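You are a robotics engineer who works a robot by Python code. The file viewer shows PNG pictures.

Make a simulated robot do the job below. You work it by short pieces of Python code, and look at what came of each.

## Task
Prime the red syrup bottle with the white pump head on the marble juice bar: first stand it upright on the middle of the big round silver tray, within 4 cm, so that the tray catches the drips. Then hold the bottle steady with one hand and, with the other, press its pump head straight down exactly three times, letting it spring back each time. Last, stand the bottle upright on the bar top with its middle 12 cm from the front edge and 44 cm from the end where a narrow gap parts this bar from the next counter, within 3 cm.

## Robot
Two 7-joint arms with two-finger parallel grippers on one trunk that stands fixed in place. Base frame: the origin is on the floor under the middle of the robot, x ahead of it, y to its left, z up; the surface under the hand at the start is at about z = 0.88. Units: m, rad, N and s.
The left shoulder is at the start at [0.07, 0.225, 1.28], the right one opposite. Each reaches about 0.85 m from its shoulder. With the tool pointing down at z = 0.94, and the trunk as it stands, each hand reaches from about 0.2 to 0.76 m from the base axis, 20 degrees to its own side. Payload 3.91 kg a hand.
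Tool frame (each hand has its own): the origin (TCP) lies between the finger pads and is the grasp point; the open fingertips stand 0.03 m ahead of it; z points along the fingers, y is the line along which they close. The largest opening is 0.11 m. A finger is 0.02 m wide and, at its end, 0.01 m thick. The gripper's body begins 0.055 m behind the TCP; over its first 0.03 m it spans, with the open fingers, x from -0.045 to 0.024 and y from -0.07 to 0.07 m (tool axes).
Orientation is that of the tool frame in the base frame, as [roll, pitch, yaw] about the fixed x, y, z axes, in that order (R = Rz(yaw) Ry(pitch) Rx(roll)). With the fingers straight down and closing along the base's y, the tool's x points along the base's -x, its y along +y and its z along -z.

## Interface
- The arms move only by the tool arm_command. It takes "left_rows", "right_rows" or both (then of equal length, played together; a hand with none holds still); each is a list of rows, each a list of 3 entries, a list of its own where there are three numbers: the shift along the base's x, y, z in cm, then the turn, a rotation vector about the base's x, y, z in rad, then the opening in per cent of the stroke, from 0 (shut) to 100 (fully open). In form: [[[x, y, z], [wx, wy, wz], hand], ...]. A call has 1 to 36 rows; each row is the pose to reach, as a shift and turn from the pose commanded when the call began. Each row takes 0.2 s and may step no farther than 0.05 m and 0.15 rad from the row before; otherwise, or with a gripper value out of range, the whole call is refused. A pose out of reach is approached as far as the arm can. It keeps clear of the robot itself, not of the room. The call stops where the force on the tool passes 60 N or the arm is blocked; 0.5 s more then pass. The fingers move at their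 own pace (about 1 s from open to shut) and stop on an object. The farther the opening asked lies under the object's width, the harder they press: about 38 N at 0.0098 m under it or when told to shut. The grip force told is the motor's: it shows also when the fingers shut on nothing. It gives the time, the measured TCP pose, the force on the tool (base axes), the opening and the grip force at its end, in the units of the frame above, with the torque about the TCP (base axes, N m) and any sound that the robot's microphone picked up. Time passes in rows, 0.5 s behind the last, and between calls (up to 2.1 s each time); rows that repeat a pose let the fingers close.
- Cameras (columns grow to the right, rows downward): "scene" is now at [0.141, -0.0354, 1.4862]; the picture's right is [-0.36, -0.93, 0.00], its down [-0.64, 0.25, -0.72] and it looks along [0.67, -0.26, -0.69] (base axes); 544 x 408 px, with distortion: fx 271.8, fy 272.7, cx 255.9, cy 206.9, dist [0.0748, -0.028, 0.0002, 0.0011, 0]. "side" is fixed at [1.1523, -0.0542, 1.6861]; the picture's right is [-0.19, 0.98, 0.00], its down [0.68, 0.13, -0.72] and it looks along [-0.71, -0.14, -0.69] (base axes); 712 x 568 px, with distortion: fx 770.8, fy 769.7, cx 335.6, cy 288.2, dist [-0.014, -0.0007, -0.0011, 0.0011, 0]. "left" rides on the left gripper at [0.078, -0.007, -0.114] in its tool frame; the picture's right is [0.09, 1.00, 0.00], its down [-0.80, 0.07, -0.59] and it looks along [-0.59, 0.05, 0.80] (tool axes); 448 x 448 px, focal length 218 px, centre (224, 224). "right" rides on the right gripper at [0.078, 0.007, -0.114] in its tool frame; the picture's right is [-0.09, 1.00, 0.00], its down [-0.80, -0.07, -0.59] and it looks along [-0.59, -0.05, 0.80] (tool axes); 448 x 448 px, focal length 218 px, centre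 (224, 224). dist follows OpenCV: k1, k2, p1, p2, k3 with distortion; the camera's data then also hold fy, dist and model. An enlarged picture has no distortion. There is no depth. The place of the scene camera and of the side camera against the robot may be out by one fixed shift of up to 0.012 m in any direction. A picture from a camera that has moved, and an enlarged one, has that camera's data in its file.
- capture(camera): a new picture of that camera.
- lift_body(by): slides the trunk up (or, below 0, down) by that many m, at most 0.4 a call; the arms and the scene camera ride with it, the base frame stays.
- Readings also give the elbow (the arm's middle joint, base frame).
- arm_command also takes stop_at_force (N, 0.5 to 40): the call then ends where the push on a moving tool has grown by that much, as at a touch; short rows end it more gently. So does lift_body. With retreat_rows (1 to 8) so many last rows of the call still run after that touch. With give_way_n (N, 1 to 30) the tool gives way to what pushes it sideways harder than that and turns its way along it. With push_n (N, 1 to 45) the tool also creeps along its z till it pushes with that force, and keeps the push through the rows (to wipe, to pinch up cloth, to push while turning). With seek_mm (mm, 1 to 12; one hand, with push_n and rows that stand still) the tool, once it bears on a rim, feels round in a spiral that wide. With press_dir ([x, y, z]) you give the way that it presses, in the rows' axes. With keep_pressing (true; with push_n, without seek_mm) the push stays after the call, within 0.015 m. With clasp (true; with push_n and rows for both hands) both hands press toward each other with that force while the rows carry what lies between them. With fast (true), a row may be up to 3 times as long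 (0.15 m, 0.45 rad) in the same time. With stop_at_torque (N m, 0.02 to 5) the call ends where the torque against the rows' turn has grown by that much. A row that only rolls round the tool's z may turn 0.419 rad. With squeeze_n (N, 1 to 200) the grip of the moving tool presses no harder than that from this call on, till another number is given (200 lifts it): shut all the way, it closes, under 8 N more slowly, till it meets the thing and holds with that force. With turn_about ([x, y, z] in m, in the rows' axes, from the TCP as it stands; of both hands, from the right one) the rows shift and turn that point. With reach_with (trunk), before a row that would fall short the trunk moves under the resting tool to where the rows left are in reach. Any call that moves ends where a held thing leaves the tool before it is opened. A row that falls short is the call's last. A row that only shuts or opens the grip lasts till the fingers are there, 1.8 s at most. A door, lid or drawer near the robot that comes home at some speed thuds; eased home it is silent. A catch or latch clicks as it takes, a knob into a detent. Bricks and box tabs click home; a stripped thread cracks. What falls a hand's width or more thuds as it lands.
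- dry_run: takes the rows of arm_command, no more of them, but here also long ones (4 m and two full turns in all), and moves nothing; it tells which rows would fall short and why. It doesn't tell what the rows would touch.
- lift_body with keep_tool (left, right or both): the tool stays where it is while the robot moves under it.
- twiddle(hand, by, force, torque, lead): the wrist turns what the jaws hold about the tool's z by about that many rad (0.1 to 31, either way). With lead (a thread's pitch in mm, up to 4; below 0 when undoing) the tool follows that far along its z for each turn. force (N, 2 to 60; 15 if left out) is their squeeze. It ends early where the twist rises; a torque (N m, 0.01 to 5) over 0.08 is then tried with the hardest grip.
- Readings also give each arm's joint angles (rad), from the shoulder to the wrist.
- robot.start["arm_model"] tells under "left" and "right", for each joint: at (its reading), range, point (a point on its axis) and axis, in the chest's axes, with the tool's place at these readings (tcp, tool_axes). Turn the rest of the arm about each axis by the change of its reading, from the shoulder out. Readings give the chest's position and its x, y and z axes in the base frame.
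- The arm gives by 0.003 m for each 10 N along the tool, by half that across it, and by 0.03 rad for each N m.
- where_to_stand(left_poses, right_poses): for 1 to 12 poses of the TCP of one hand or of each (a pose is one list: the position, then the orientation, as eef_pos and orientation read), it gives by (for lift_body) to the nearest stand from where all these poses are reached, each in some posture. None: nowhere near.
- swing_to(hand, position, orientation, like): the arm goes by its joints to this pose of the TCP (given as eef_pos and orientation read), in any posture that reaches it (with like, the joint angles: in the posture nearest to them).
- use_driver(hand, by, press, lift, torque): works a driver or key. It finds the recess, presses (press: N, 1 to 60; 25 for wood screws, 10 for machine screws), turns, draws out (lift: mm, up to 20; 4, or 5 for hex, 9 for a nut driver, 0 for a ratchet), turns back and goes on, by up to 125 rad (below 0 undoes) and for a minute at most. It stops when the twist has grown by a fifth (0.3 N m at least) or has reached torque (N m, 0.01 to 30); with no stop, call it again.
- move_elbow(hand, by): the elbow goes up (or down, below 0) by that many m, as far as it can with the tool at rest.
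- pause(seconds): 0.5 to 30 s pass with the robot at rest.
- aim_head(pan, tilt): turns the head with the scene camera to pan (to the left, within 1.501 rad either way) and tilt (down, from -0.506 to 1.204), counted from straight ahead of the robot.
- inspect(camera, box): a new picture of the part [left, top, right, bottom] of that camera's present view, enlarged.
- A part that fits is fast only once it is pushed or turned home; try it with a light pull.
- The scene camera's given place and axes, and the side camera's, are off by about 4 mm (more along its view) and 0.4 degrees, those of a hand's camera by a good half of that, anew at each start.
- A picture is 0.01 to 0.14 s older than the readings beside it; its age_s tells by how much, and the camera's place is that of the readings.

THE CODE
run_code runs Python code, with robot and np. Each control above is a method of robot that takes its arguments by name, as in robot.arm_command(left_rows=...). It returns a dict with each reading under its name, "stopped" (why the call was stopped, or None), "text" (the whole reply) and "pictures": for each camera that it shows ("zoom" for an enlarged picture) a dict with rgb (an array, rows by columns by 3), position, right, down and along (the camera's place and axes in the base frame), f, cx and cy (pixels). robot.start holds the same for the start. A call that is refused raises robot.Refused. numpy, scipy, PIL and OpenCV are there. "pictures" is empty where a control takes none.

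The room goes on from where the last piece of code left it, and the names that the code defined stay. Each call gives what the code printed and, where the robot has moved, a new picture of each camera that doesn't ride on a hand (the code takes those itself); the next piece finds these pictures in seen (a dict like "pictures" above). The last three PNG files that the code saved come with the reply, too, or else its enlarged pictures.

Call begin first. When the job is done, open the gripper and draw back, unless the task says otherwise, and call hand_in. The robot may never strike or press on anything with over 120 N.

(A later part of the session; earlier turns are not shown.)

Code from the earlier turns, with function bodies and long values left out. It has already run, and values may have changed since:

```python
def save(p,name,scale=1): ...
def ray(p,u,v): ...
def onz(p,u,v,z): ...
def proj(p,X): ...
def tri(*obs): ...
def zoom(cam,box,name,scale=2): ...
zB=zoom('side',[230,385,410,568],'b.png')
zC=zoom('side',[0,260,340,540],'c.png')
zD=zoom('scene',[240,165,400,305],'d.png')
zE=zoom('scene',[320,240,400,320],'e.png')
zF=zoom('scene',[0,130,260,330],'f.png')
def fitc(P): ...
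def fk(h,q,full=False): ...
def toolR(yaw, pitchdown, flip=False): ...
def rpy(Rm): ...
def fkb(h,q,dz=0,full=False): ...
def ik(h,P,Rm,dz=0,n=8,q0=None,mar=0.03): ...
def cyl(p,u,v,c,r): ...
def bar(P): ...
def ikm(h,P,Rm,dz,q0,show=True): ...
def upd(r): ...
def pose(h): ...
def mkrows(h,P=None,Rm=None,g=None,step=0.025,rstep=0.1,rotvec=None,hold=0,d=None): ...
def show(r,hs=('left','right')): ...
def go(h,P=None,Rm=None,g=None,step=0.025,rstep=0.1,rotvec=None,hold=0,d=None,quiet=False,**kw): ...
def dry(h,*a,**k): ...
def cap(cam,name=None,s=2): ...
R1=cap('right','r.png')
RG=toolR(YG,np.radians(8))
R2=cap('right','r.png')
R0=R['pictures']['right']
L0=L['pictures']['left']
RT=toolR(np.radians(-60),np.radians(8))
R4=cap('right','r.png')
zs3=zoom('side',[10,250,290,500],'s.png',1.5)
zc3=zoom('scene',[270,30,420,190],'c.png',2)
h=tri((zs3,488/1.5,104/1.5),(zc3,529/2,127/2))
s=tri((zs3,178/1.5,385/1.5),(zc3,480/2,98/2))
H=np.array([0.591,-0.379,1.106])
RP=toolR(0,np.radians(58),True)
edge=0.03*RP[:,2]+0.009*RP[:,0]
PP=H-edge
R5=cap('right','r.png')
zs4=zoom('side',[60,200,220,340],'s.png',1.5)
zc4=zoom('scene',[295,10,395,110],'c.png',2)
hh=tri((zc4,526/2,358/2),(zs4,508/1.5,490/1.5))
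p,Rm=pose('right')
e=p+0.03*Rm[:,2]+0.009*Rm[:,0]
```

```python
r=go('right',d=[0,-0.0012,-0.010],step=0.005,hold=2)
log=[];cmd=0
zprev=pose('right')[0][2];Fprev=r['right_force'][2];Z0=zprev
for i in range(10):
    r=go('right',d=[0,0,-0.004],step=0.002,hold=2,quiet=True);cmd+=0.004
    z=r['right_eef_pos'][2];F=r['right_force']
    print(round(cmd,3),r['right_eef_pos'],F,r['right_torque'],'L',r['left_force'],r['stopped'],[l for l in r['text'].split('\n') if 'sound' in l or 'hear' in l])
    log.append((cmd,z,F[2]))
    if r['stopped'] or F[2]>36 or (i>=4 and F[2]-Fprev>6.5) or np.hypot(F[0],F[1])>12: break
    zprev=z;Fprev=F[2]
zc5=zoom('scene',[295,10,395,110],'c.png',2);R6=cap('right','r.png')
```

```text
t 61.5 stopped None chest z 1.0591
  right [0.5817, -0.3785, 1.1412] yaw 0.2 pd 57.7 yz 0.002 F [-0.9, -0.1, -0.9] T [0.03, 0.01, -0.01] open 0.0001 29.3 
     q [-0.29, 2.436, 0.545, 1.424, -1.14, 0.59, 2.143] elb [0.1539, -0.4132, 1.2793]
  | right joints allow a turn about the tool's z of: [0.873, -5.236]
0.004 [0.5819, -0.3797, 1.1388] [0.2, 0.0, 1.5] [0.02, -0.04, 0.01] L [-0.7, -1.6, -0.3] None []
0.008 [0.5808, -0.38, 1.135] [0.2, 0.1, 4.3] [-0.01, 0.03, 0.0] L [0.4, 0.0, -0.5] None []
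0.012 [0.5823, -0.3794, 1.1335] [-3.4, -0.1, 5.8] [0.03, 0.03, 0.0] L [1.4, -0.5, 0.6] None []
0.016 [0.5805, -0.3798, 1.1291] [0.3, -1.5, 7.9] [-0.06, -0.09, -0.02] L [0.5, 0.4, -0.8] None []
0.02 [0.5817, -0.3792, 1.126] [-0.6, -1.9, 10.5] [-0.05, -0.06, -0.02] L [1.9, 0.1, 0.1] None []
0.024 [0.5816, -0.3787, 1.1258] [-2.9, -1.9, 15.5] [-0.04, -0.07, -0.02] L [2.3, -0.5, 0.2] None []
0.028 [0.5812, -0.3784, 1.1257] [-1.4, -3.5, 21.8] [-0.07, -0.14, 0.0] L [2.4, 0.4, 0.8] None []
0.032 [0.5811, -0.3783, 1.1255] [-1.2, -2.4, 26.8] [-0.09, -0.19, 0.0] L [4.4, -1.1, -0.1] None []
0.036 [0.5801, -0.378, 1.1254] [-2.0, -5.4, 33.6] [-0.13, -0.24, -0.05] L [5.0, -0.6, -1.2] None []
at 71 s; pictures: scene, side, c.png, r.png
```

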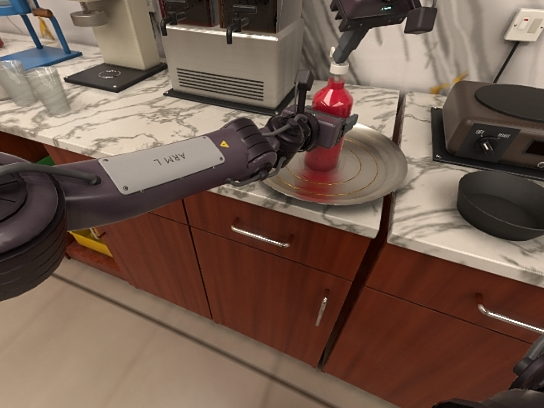

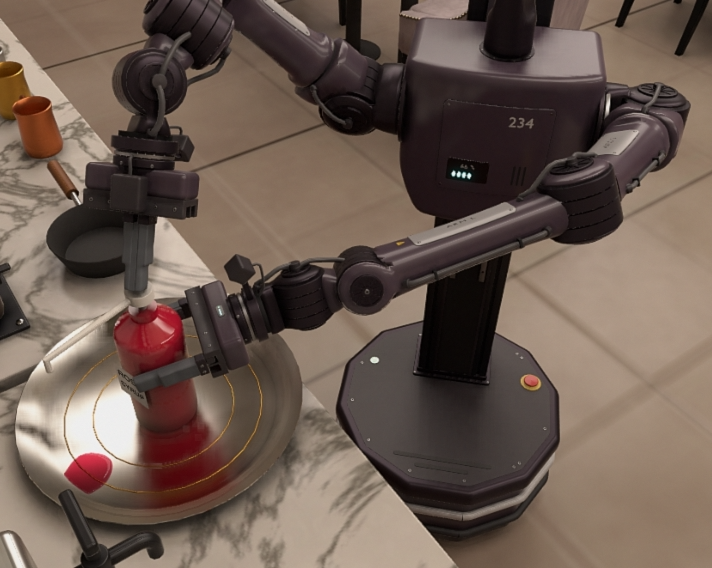

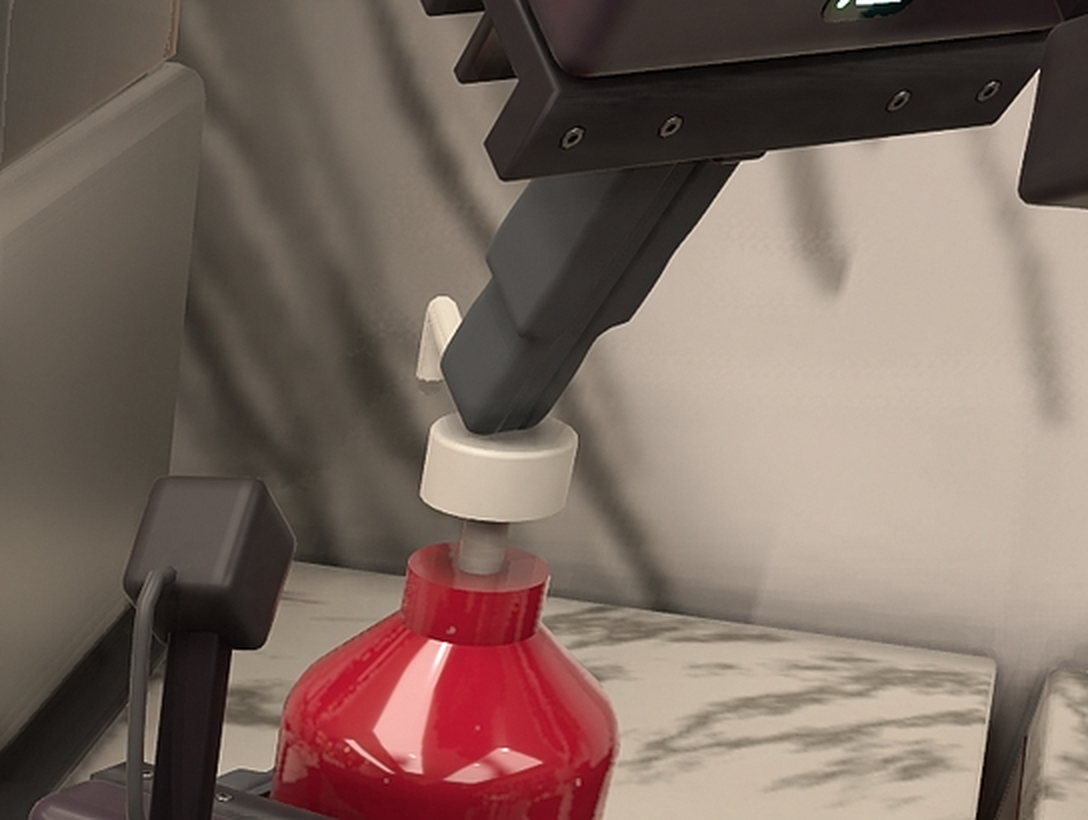

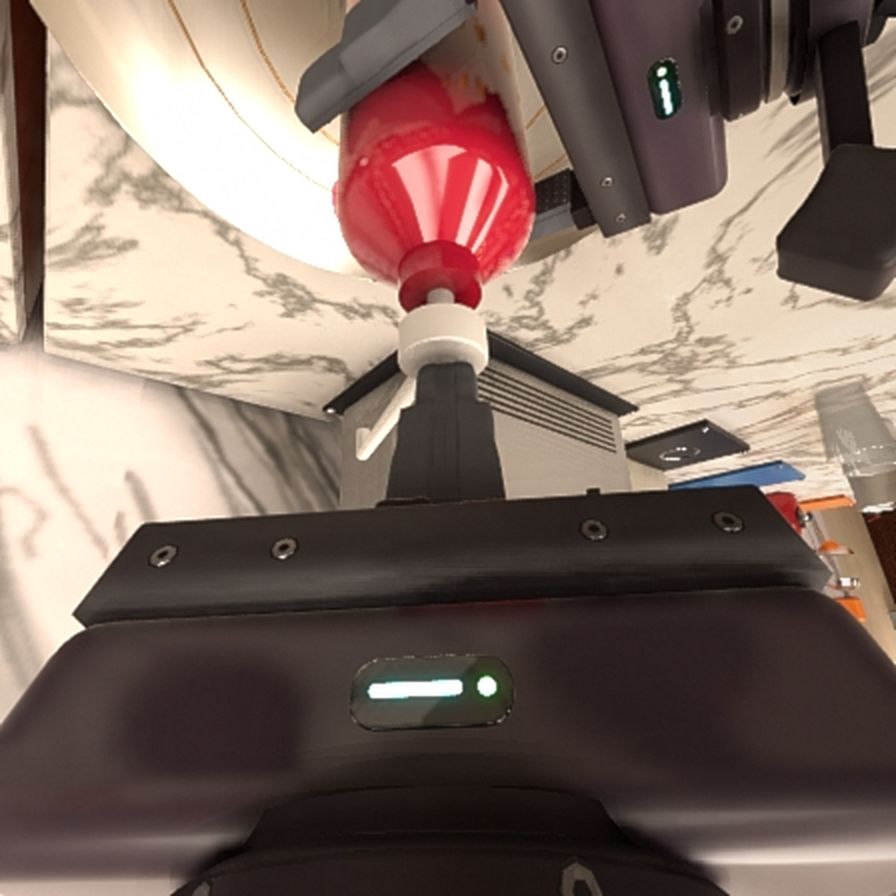

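```python
r=go('right',d=[0,0,0.044],step=0.006,hold=5)
zc6=zoom('scene',[295,10,395,110],'c.png',2)
```

```text
t 73.7 stopped None chest z 1.059
  right [0.5819, -0.3789, 1.1496] yaw 0.1 pd 58.0 yz 0.001 F [0.1, 0.3, 0.6] T [0.01, 0.02, -0.02] open 0.0001 29.2 
     q [-0.291, 2.461, 0.545, 1.395, -1.15, 0.614, 2.131] elb [0.1545, -0.4055, 1.2841]
  | right joints allow a turn about the tool's z of: [1.047, -5.236]
at 74 s; pictures: scene, side, c.png
```

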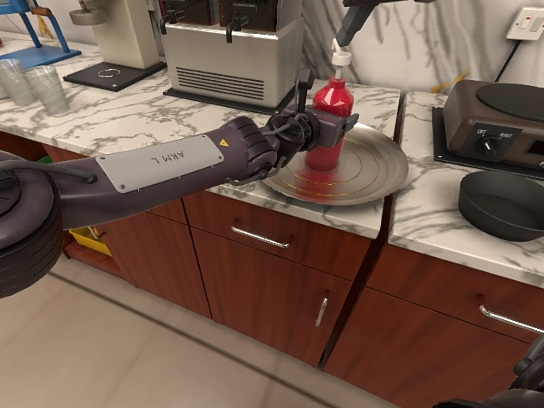

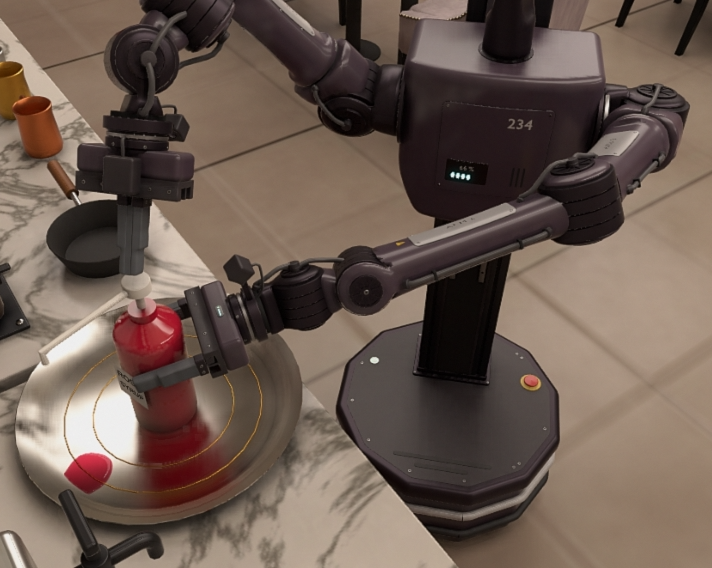

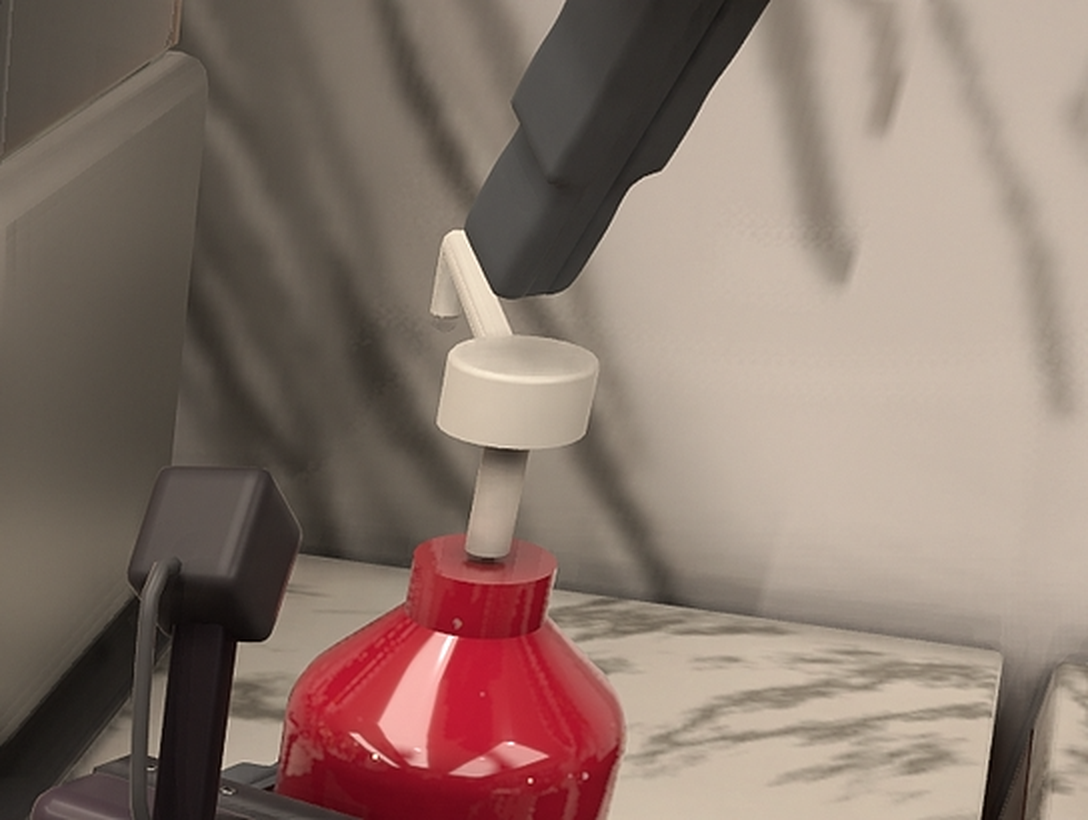

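```python
def press(tag):
    r=go('right',d=[0,0,-0.034],step=0.003,hold=3)
    print('left',r['left_force'],r['left_opening'],r['left_finger_force'])
    zoom('scene',[295,10,395,110],tag+'_down.png',1)
    r=go('right',d=[0,0,0.034],step=0.005,hold=5)
    zoom('scene',[295,10,395,110],tag+'_up.png',1)
    zoom('side',[10,380,210,540],tag+'_tray.png',1)
press('p2')
```

```text
t 76.8 stopped None chest z 1.0601
  right [0.5824, -0.3777, 1.1257] yaw -0.2 pd 56.9 yz -0.002 F [0.4, -1.8, 16.4] T [-0.03, -0.14, -0.03] open 0.0001 29.1 
     q [-0.29, 2.395, 0.548, 1.485, -1.112, 0.531, 2.169] elb [0.1516, -0.4204, 1.2712]
  | right joints allow a turn about the tool's z of: [0.873, -5.236]
left [1.2, -0.9, 0.5] 0.0791 29.5
t 79.3 stopped None chest z 1.0588
  right [0.5823, -0.3782, 1.1499] yaw 0.4 pd 58.0 yz 0.003 F [-0.2, 0.2, 0.7] T [-0.02, -0.02, 0.0] open 0.0001 29.2 
     q [-0.291, 2.459, 0.545, 1.395, -1.15, 0.613, 2.131] elb [0.1565, -0.4057, 1.2821]
  | right joints allow a turn about the tool's z of: [1.047, -5.236]
at 79 s; pictures: scene, side, p2_down.png, p2_up.png, p2_tray.png
```

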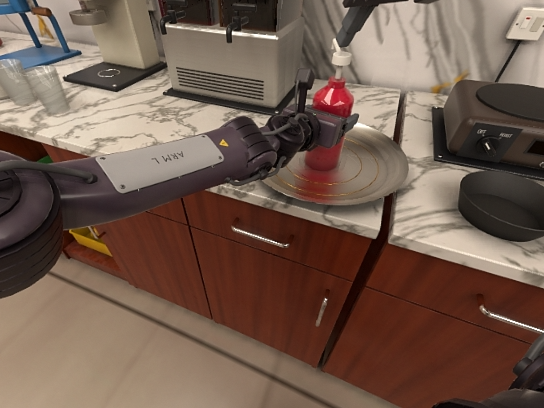

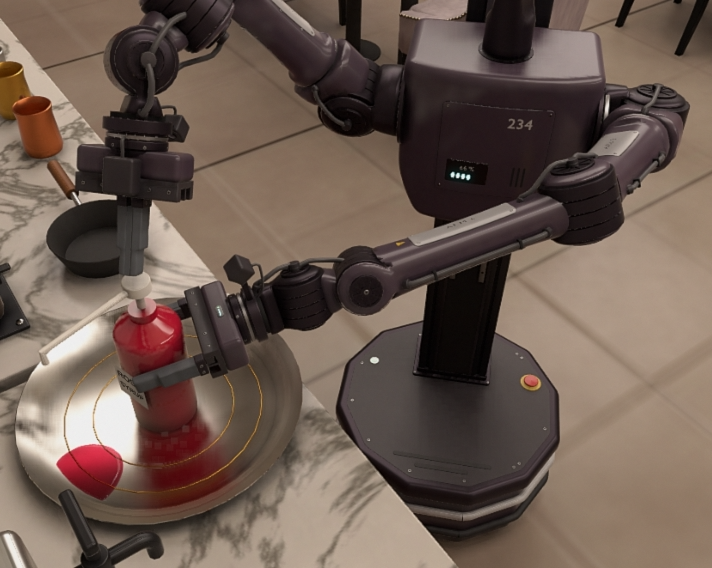

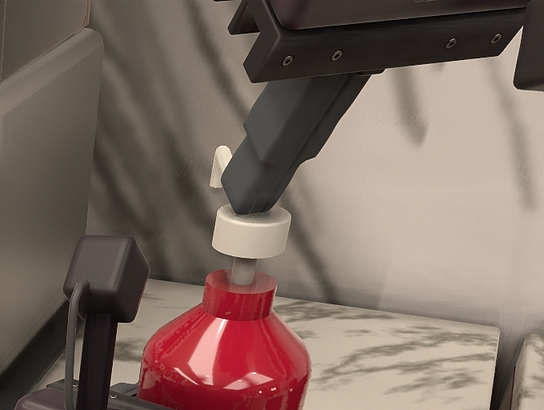

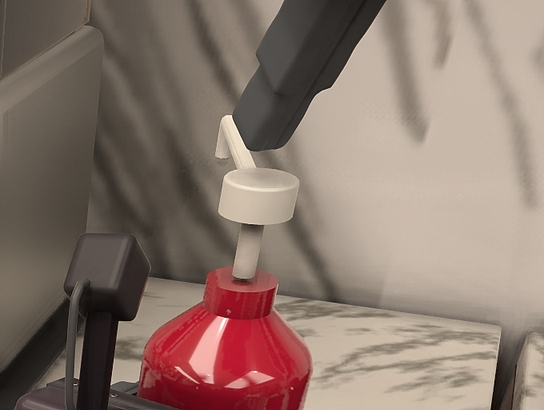

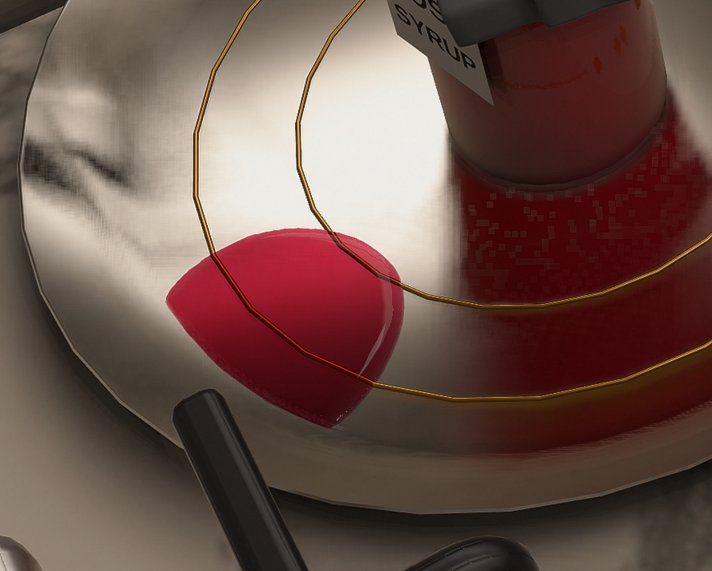

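```python
press('p3')
```

```text
t 82.4 stopped None chest z 1.0587
  right [0.5822, -0.3794, 1.1254] yaw -0.2 pd 56.9 yz -0.003 F [0.5, -1.0, 17.3] T [-0.06, -0.18, 0.0] open 0.0001 29.7 
     q [-0.29, 2.393, 0.546, 1.485, -1.112, 0.529, 2.169] elb [0.1496, -0.4205, 1.2704]
  | right joints allow a turn about the tool's z of: [0.873, -5.236]
left [1.8, -1.6, 0.3] 0.0791 29.4
t 84.9 stopped None chest z 1.0584
  right [0.5816, -0.3776, 1.149] yaw 0.0 pd 58.0 yz 0.001 F [-0.5, -0.4, -0.2] T [0.01, -0.02, 0.01] open 0.0001 29.2 
     q [-0.288, 2.457, 0.546, 1.401, -1.152, 0.613, 2.133] elb [0.1549, -0.4057, 1.2842]
  | right joints allow a turn about the tool's z of: [1.047, -5.236]
at 85 s; pictures: scene, side, p3_down.png, p3_up.png, p3_tray.png
```

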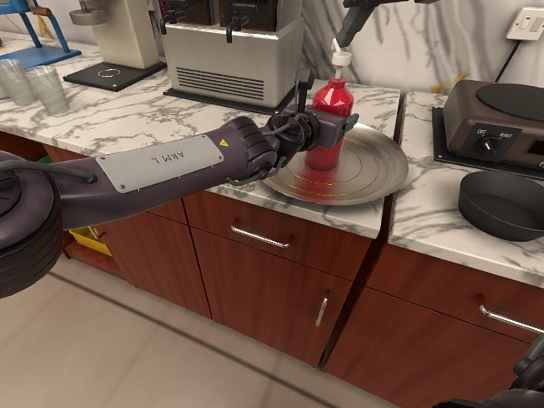

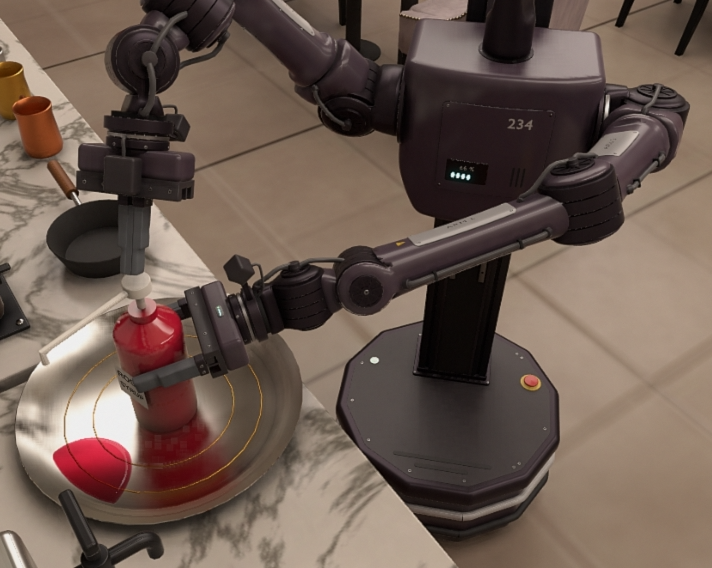

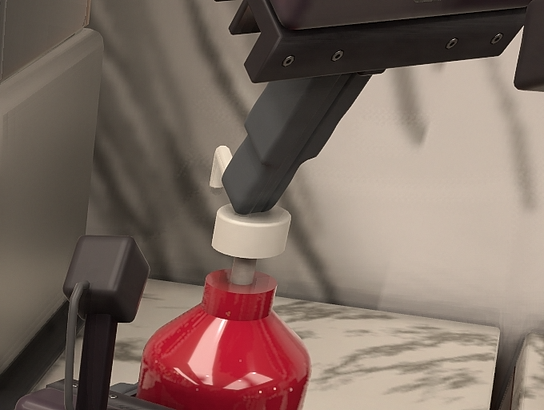

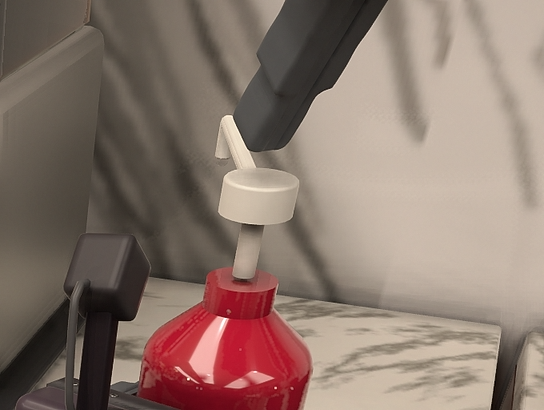

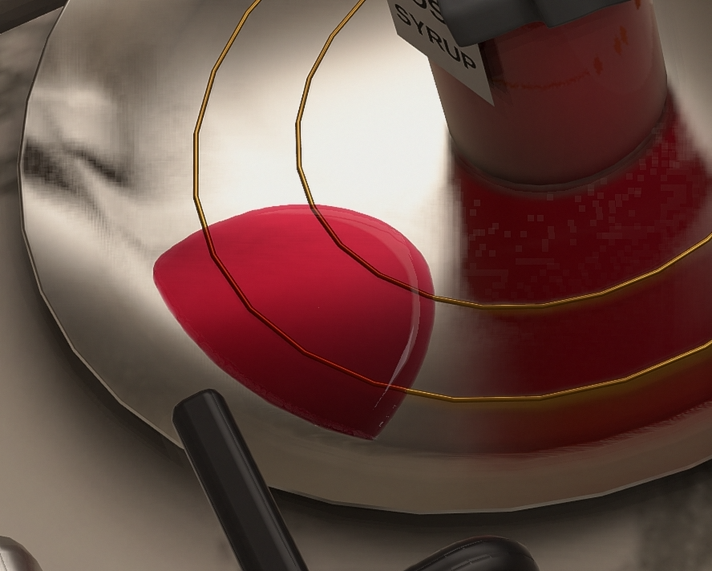

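```python
r=go('right',d=[-0.01,0,0.03],step=0.01,quiet=True)
r=go('right',[0.42,-0.47,1.23],RP,step=0.02)
r=upd(robot.pause(seconds=4))
z=0.886
def line(P):
    P=np.array(P)[:,:2];c=P.mean(0);d=np.linalg.svd(P-c)[2][0];return c,d,np.abs((P-c)@np.array([-d[1],d[0]])).max()
fr=[onz(zF,u/2,v/2,z) for u,v in [(370,292),(700,408),(1088,541)]]+[onz(zD,0,487/2,z),onz(zE,457/2,533/2,z)]+[onz(zB,u/2,v/2,z) for u,v in [(620,0),(1424,960)]]+[onz(zC,953/2,137/2,z)]
en=[onz(zD,u/2,v/2,z) for u,v in [(872,0),(828,250),(762,582)]]+[onz(zC,u/2,v/2,z) for u,v in [(0,552),(130,497),(890,161)]]
def target(fr,en):
    c1,d1,e1=line(fr);c2,d2,e2=line(en);d1*=np.sign(d1[0]);d2*=np.sign(d2[0])
    n1=np.array([d1[1],-d1[0]]);n2=np.array([-d2[1],d2[0]])
    T=np.linalg.solve([n1,n2],[n1@c1+0.12,n2@c2+0.44])
    print('angles',np.degrees(np.arctan2(d1[1],d1[0])),np.degrees(np.arctan2(d2[1],d2[0])),e1,e2,'T',T)
    return T,(c1,n1,c2,n2)
Tf,EF=target(fr,en);print('fixed cams -> robot',Tf+[-0.003,0.002])
z=0.877
frh=[onz(R0,406/2,169/2,z)]+[onz(R2,u/2,v/2,z) for u,v in [(790,78),(840,230),(880,350)]]+[onz(R1,738/2,5/2,z)]+[onz(L0,u/2,v/2,z) for u,v in [(15,10),(340,330),(520,515)]]
enh=[onz(R0,406/2,169/2,z)]+[onz(R2,u/2,v/2,z) for u,v in [(335,160),(270,268),(211,360)]]+[onz(R1,u/2,v/2,z) for u,v in [(346,25),(229,255)]]
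Th,EH=target(frh,enh)
```

```text
t 88.6 stopped None chest z 1.058
  right [0.4199, -0.4694, 1.2293] yaw 0.1 pd 58.0 yz 0.001 F [1.3, 0.2, -0.2] T [0.0, 0.0, 0.0] open 0.0001 29.0 
     q [0.271, 2.484, 0.124, 1.471, -1.353, 0.887, 1.777] elb [0.0237, -0.4048, 1.295]
  | right joints allow a turn about the tool's z of: [1.222, -4.712]
angles 45.74754028700531 -44.46086652437115 0.0036754847254441454 0.002623411509420572 T [ 0.7607 -0.1393]
fixed cams -> robot [ 0.7577 -0.1373]
angles 44.17460073775724 -45.38583780093516 0.004491196779933282 0.0024138146949376294 T [ 0.7614 -0.1403]
at 93 s; pictures: scene, side
```

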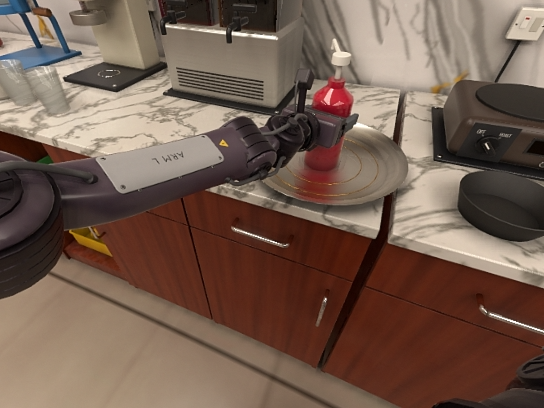

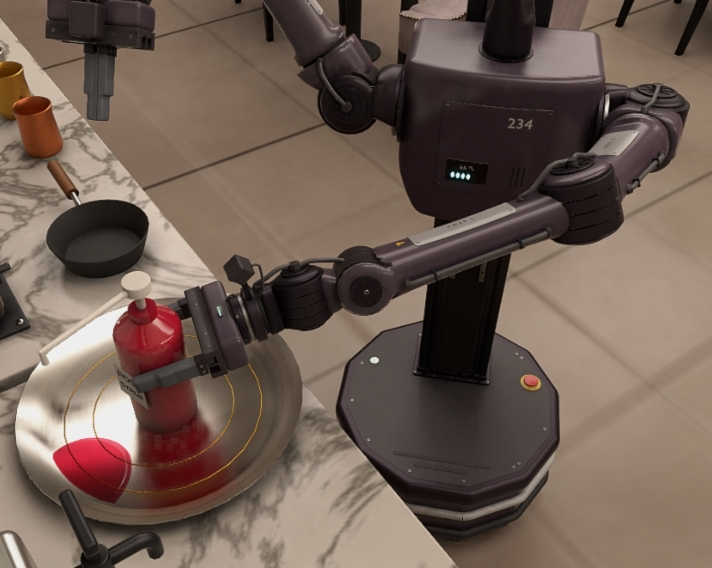

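```python
TF=np.array([0.759,-0.1385])
r=go('left',d=[0,0,0.056],step=0.008,hold=2)
assert r['stopped'] is None and r['left_force'][2]<-8
r=go('left',[0.715,-0.165,1.05],toolR(np.radians(-34.5),np.radians(8)),step=0.012)
r=go('left',np.r_[TF,1.05],RG,step=0.008,hold=2)
L8=cap('left','l.png',1)
```

```text
t 95.3 stopped None chest z 1.059
  left [0.5886, -0.38, 1.0576] yaw -59.9 pd 7.3 yz 0.006 F [-1.4, -3.4, 11.0] T [-0.09, 0.0, -0.02] open 0.047 13.1 
     q [1.855, -0.337, -1.89, 0.918, -0.037, -0.126, -1.075] elb [0.3371, 0.1072, 1.13]
  | left joints allow a turn about the tool's z of: [0.0, -1.92]
Traceback (most recent call last):
  File "code28", line 4, in <module>
    assert r['stopped'] is None and r['left_force'][2]<-8
           ^^^^^^^^^^^^^^^^^^^^^^^^^^^^^^^^^^^^^^^^^^^^^^
AssertionError
at 95 s; pictures: scene, side
```

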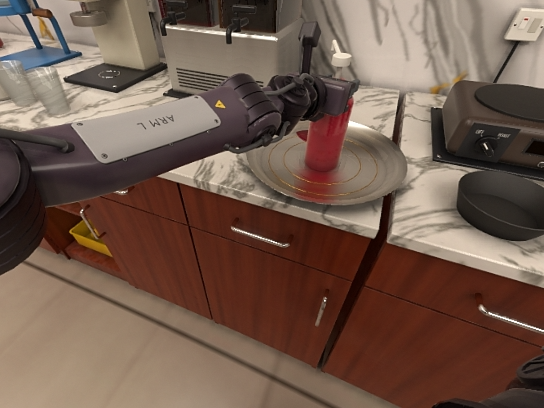

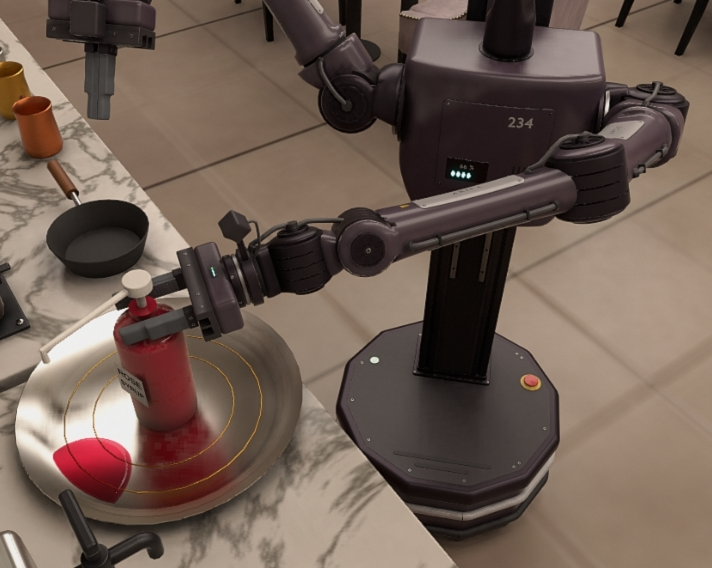

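```python
r=go('left',d=[0,0,0],g=100,hold=2)
L9=cap('left','l.png',2)
zs5=zoom('side',[10,250,290,500],'s.png',1.5)
zc7=zoom('scene',[270,30,420,190],'c.png',2)
```

```text
t 98.1 stopped None chest z 1.0575
  left [0.5881, -0.3814, 1.0639] yaw -60.3 pd 6.9 yz 0.003 F [0.0, -0.6, 0.0] T [-0.01, -0.02, -0.02] open 0.1097 0.0 
     q [1.864, -0.335, -1.883, 0.922, -0.035, -0.126, -1.08] elb [0.3394, 0.1049, 1.132]
  | left joints allow a turn about the tool's z of: [0.0, -1.745]
at 98 s; pictures: scene, side, l.png, s.png, c.png
```

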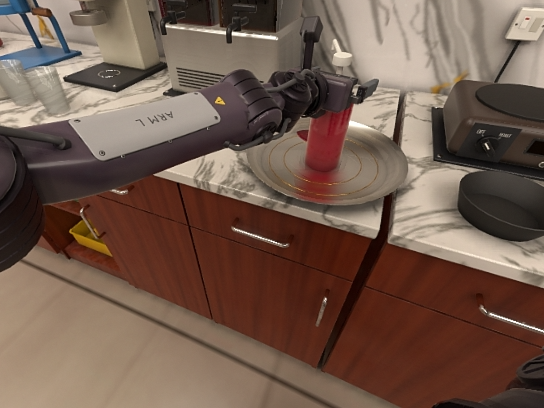

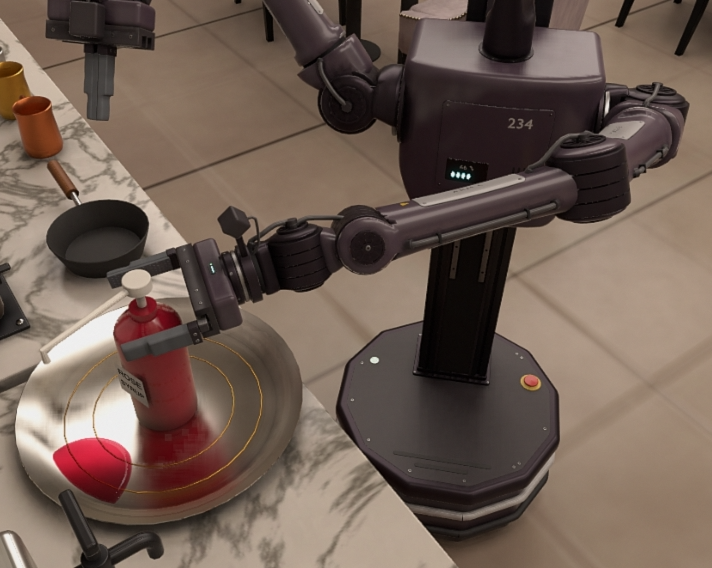

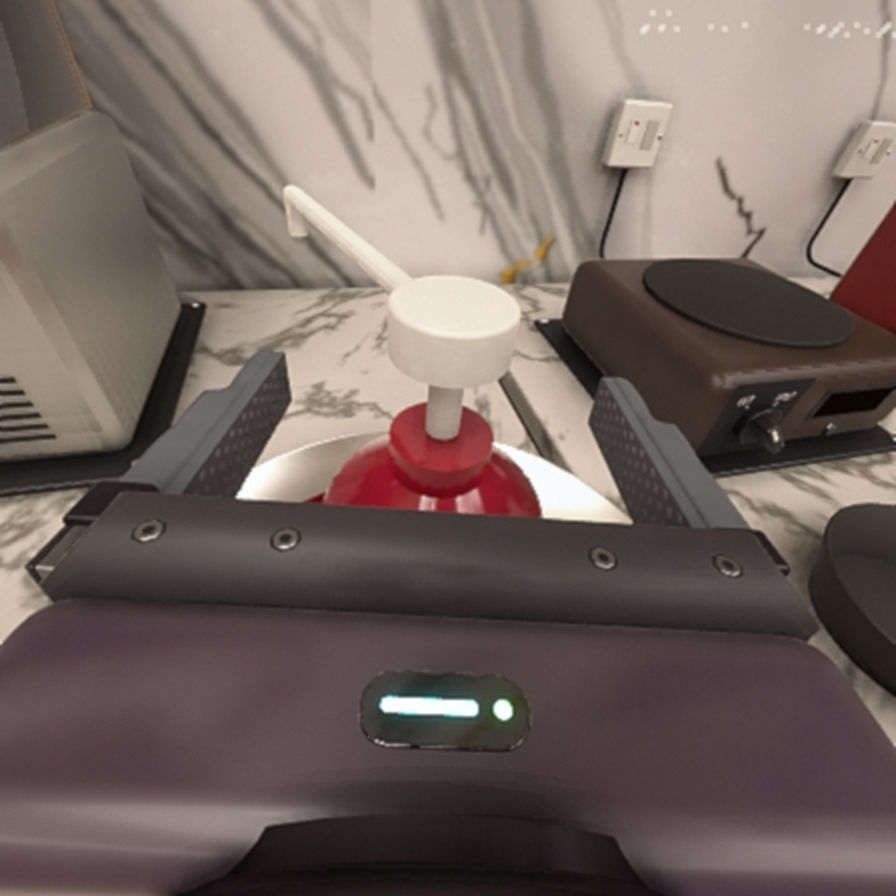

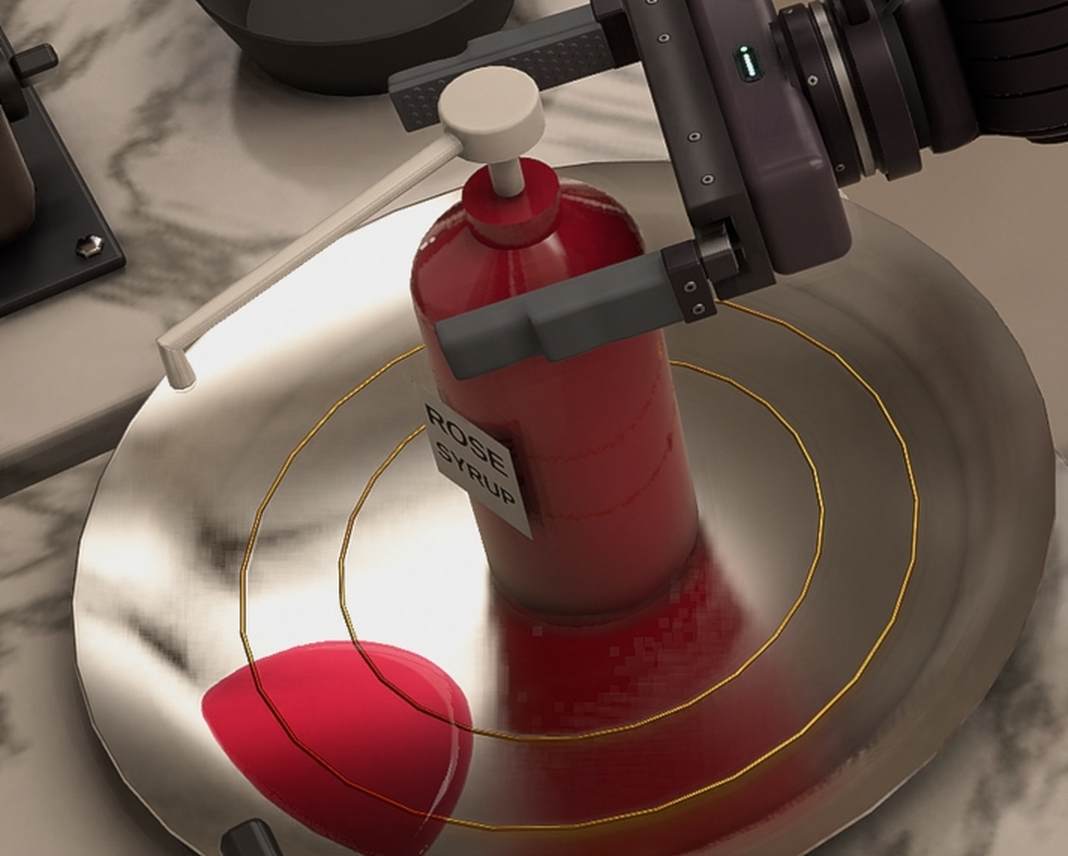

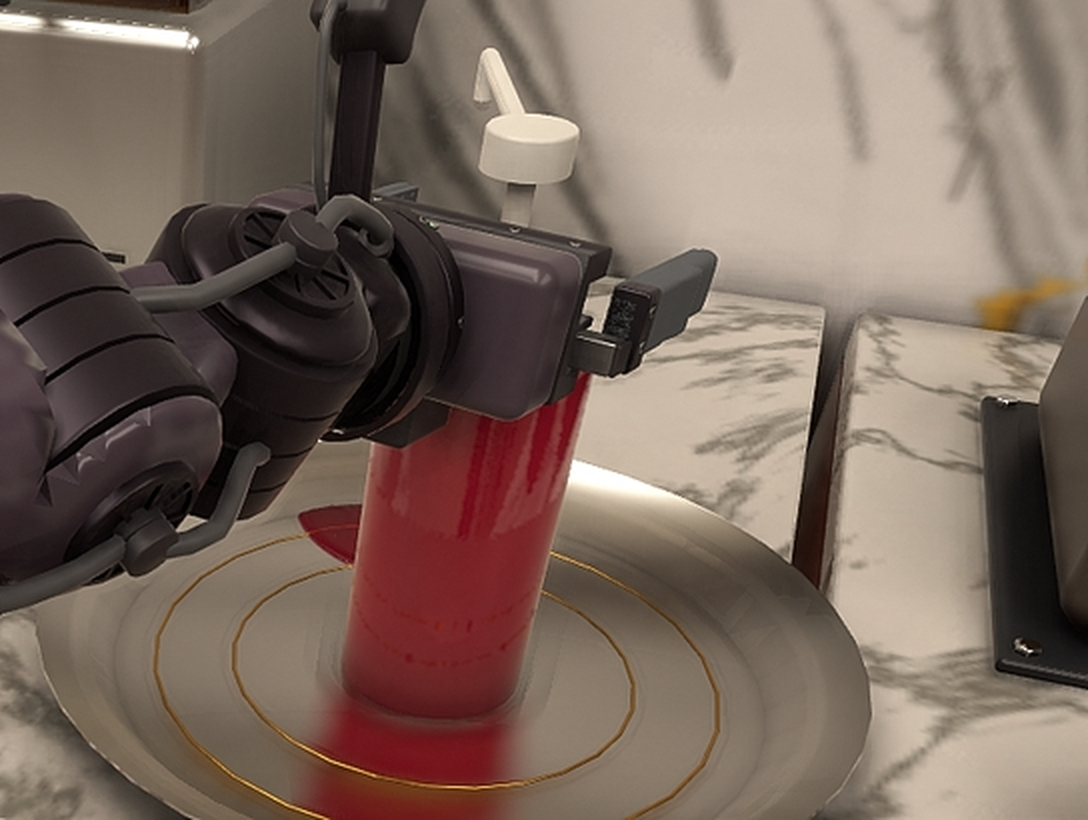

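```python
h=tri((zs5,491/1.5,100/1.5),(zc7,532/2,127/2));print(h)
PB=h[0][:2]+[-0.003,0.002]
r=go('left',np.r_[PB,0.992],RT,step=0.008,hold=2)
r=go('left',np.r_[PB,0.992],RT,step=0.004,hold=2)
r=go('left',d=[0,0,0],g=85,hold=1,quiet=True)
r=go('left',d=[0,0,0],g=0,hold=6,squeeze_n=200)
La=cap('left','la.png',1)
r=go('left',d=[0,0,0.008],step=0.002,hold=4)
Lb=cap('left','lb.png',1)
```

```text
(array([ 0.5922, -0.3814,  1.116 ]), [0.0009, 0.0009])
t 100.8 stopped None chest z 1.0575
  left [0.5913, -0.3779, 0.9773] yaw -59.7 pd 9.2 yz 0.001 F [-0.3, 0.0, 0.2] T [0.02, -0.01, 0.02] open 0.1097 0.2 
     q [1.723, -0.351, -1.974, 0.911, 0.04, -0.164, -1.143] elb [0.3422, 0.1056, 1.0916]
  | left joints allow a turn about the tool's z of: [0.0, -1.92]
t 102.1 stopped None chest z 1.0575
  left [0.5868, -0.3793, 0.9933] yaw -59.7 pd 7.9 yz 0.004 F [-0.1, 0.4, 0.0] T [0.04, 0.04, -0.01] open 0.1097 0.0 
     q [1.742, -0.34, -1.955, 0.934, 0.042, -0.18, -1.141] elb [0.3422, 0.1067, 1.0975]
  | left joints allow a turn about the tool's z of: [0.0, -1.92]
t 105.5 stopped None chest z 1.0575
  left [0.5887, -0.3787, 0.9933] yaw -59.8 pd 7.8 yz -0.000 F [-1.7, -0.9, -0.2] T [0.01, -0.04, 0.05] open 0.0792 37.9 
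     q [1.74, -0.342, -1.957, 0.93, 0.045, -0.178, -1.145] elb [0.346, 0.1061, 1.0989]
  | left joints allow a turn about the tool's z of: [0.0, -1.92]
t 107.2 stopped None chest z 1.0583
  left [0.5892, -0.3778, 0.9989] yaw -59.8 pd 8.0 yz 0.001 F [0.5, 0.1, -11.5] T [0.0, 0.02, 0.03] open 0.0792 38.4 
     q [1.754, -0.333, -1.946, 0.942, 0.033, -0.176, -1.141] elb [0.3475, 0.1062, 1.1031]
  | left joints allow a turn about the tool's z of: [0.175, -1.92]
at 107 s; pictures: scene, side, la.png, lb.png
```

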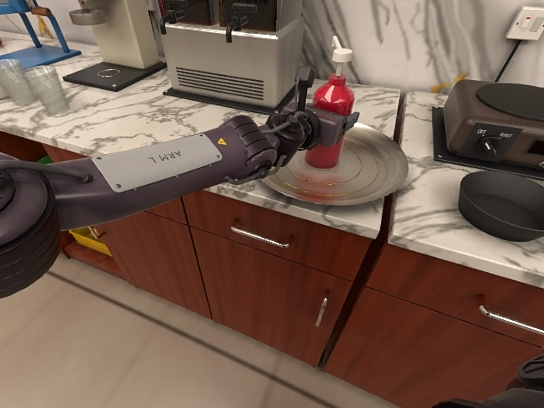

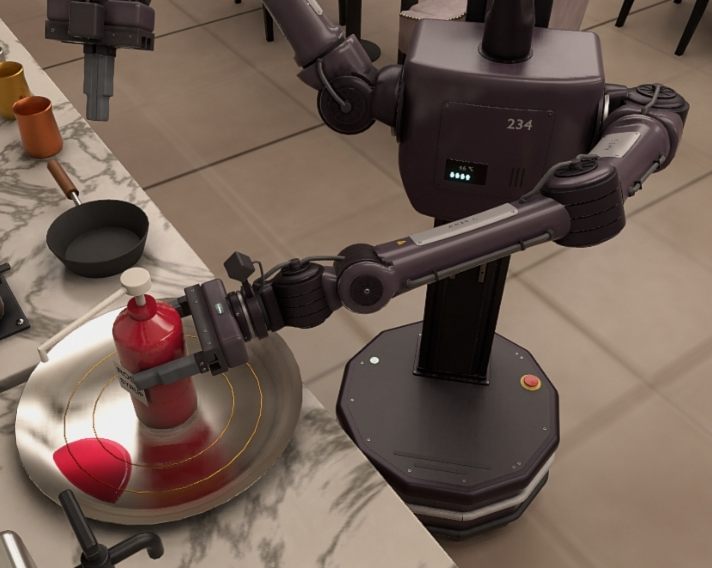

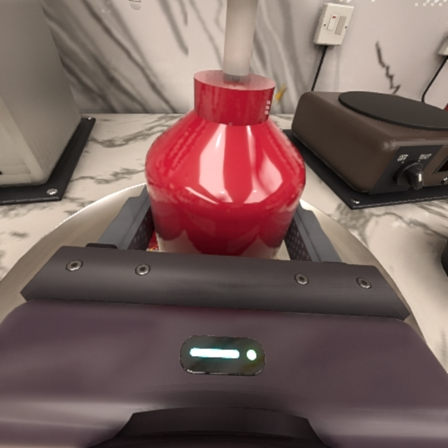

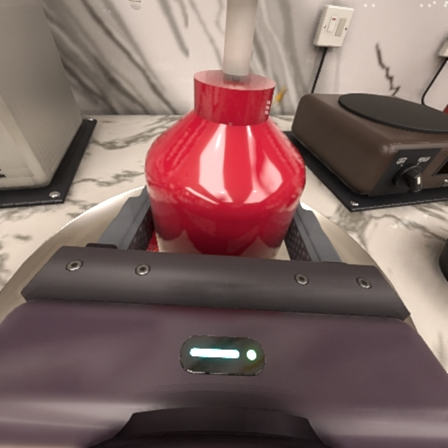

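```python
def necktop(p):
    a=p['rgb'].astype(int);m=(a[...,0]-a[...,1]>70)&(a[...,0]>110)
    m=m[:245,150:300];rows=np.where(m.sum(1)>100)[0];rows2=np.where(m.sum(1)>30)[0]
    return rows2.min(),rows.min()
print(necktop(La),necktop(Lb))
r=upd(robot.pause(seconds=3));show(r,('left',));n1=necktop(cap('left'));print(n1)
assert abs(n1[1]-necktop(La)[1])<=2 and r['left_force'][2]<-9
r=go('left',d=[0,0,0.048],step=0.004,hold=3)
Lc=cap('left','lc.png',1);print(necktop(Lc))
```

```text
(np.int64(84), np.int64(129)) (np.int64(83), np.int64(129))
t 110.2 stopped None chest z 1.0583
  left [0.5891, -0.3779, 0.9988] yaw -59.8 pd 8.0 yz 0.001 F [-0.6, -0.5, -10.6] T [-0.01, 0.0, -0.02] open 0.0792 37.5 
     q [1.754, -0.333, -1.946, 0.942, 0.035, -0.178, -1.141] elb [0.3475, 0.1062, 1.1031]
(np.int64(83), np.int64(129))
t 113.9 stopped None chest z 1.0583
  left [0.5888, -0.379, 1.0492] yaw -59.8 pd 8.0 yz 0.001 F [0.5, 0.2, -10.8] T [0.0, 0.02, 0.01] open 0.0792 38.0 
     q [1.84, -0.321, -1.873, 0.949, -0.051, -0.145, -1.11] elb [0.3402, 0.1117, 1.1254]
  | left joints allow a turn about the tool's z of: [0.175, -1.92]
(np.int64(87), np.int64(129))
at 114 s; pictures: scene, side, lc.png
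```

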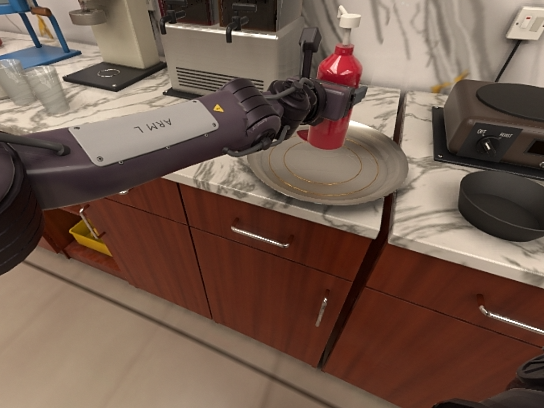

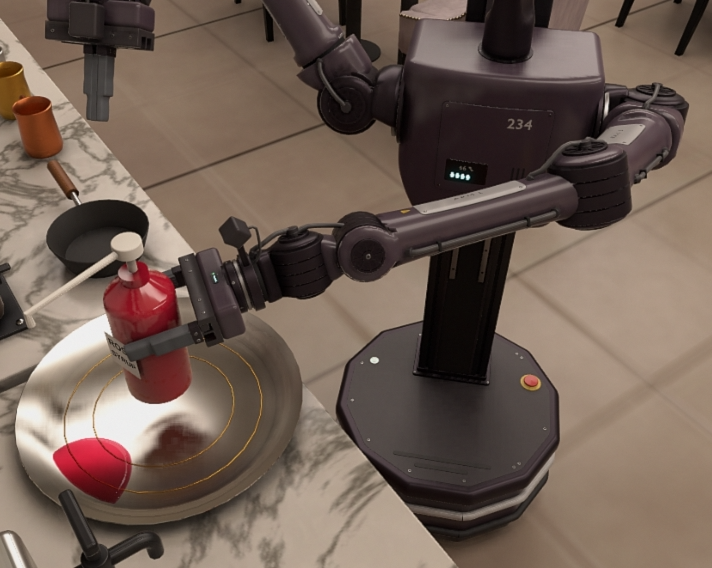

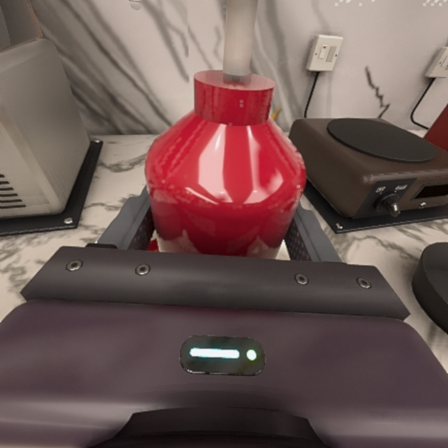

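```python
r=go('left',[0.715,-0.165,1.05],toolR(np.radians(-34.5),np.radians(8)),step=0.009)
assert r['stopped'] is None and r['left_force'][2]<-8
r=go('left',np.r_[TF,1.04],RG,step=0.007,hold=1)
assert r['stopped'] is None and r['left_force'][2]<-8
r=go('left',np.r_[TF,0.997],RG,step=0.006,hold=2)
Ld=cap('left','ld.png',1);print(necktop(Ld))
```

```text
t 120.1 stopped None chest z 1.0584
  left [0.7148, -0.1636, 1.05] yaw -34.8 pd 8.0 yz -0.004 F [0.7, 0.0, -11.9] T [0.02, 0.04, -0.01] open 0.0792 37.9 
     q [1.901, 0.106, -1.937, 1.248, -0.148, -0.407, -1.051] elb [0.355, 0.2379, 1.1478]
  | left joints allow a turn about the tool's z of: [2.618, -3.84]
t 122.3 stopped None chest z 1.0581
  left [0.7584, -0.1391, 1.0402] yaw -32.5 pd 7.8 yz -0.000 F [-0.6, -0.6, -10.8] T [-0.03, 0.01, -0.03] open 0.0792 38.4 
     q [1.861, 0.077, -1.979, 1.087, -0.106, -0.325, -1.059] elb [0.3592, 0.2309, 1.1363]
  | left joints allow a turn about the tool's z of: [2.443, -4.014]
t 124.6 stopped None chest z 1.0581
  left [0.7588, -0.1379, 0.9958] yaw -33.2 pd 8.0 yz 0.008 F [-0.9, -0.8, -11.0] T [0.03, 0.02, 0.01] open 0.0792 38.4 
     q [1.787, 0.077, -2.016, 1.086, -0.021, -0.346, -1.093] elb [0.3657, 0.2305, 1.1132]
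  | left joints allow a turn about the tool's z of: [2.443, -4.014]
(np.int64(80), np.int64(133))
at 125 s; pictures: scene, side, ld.png
```

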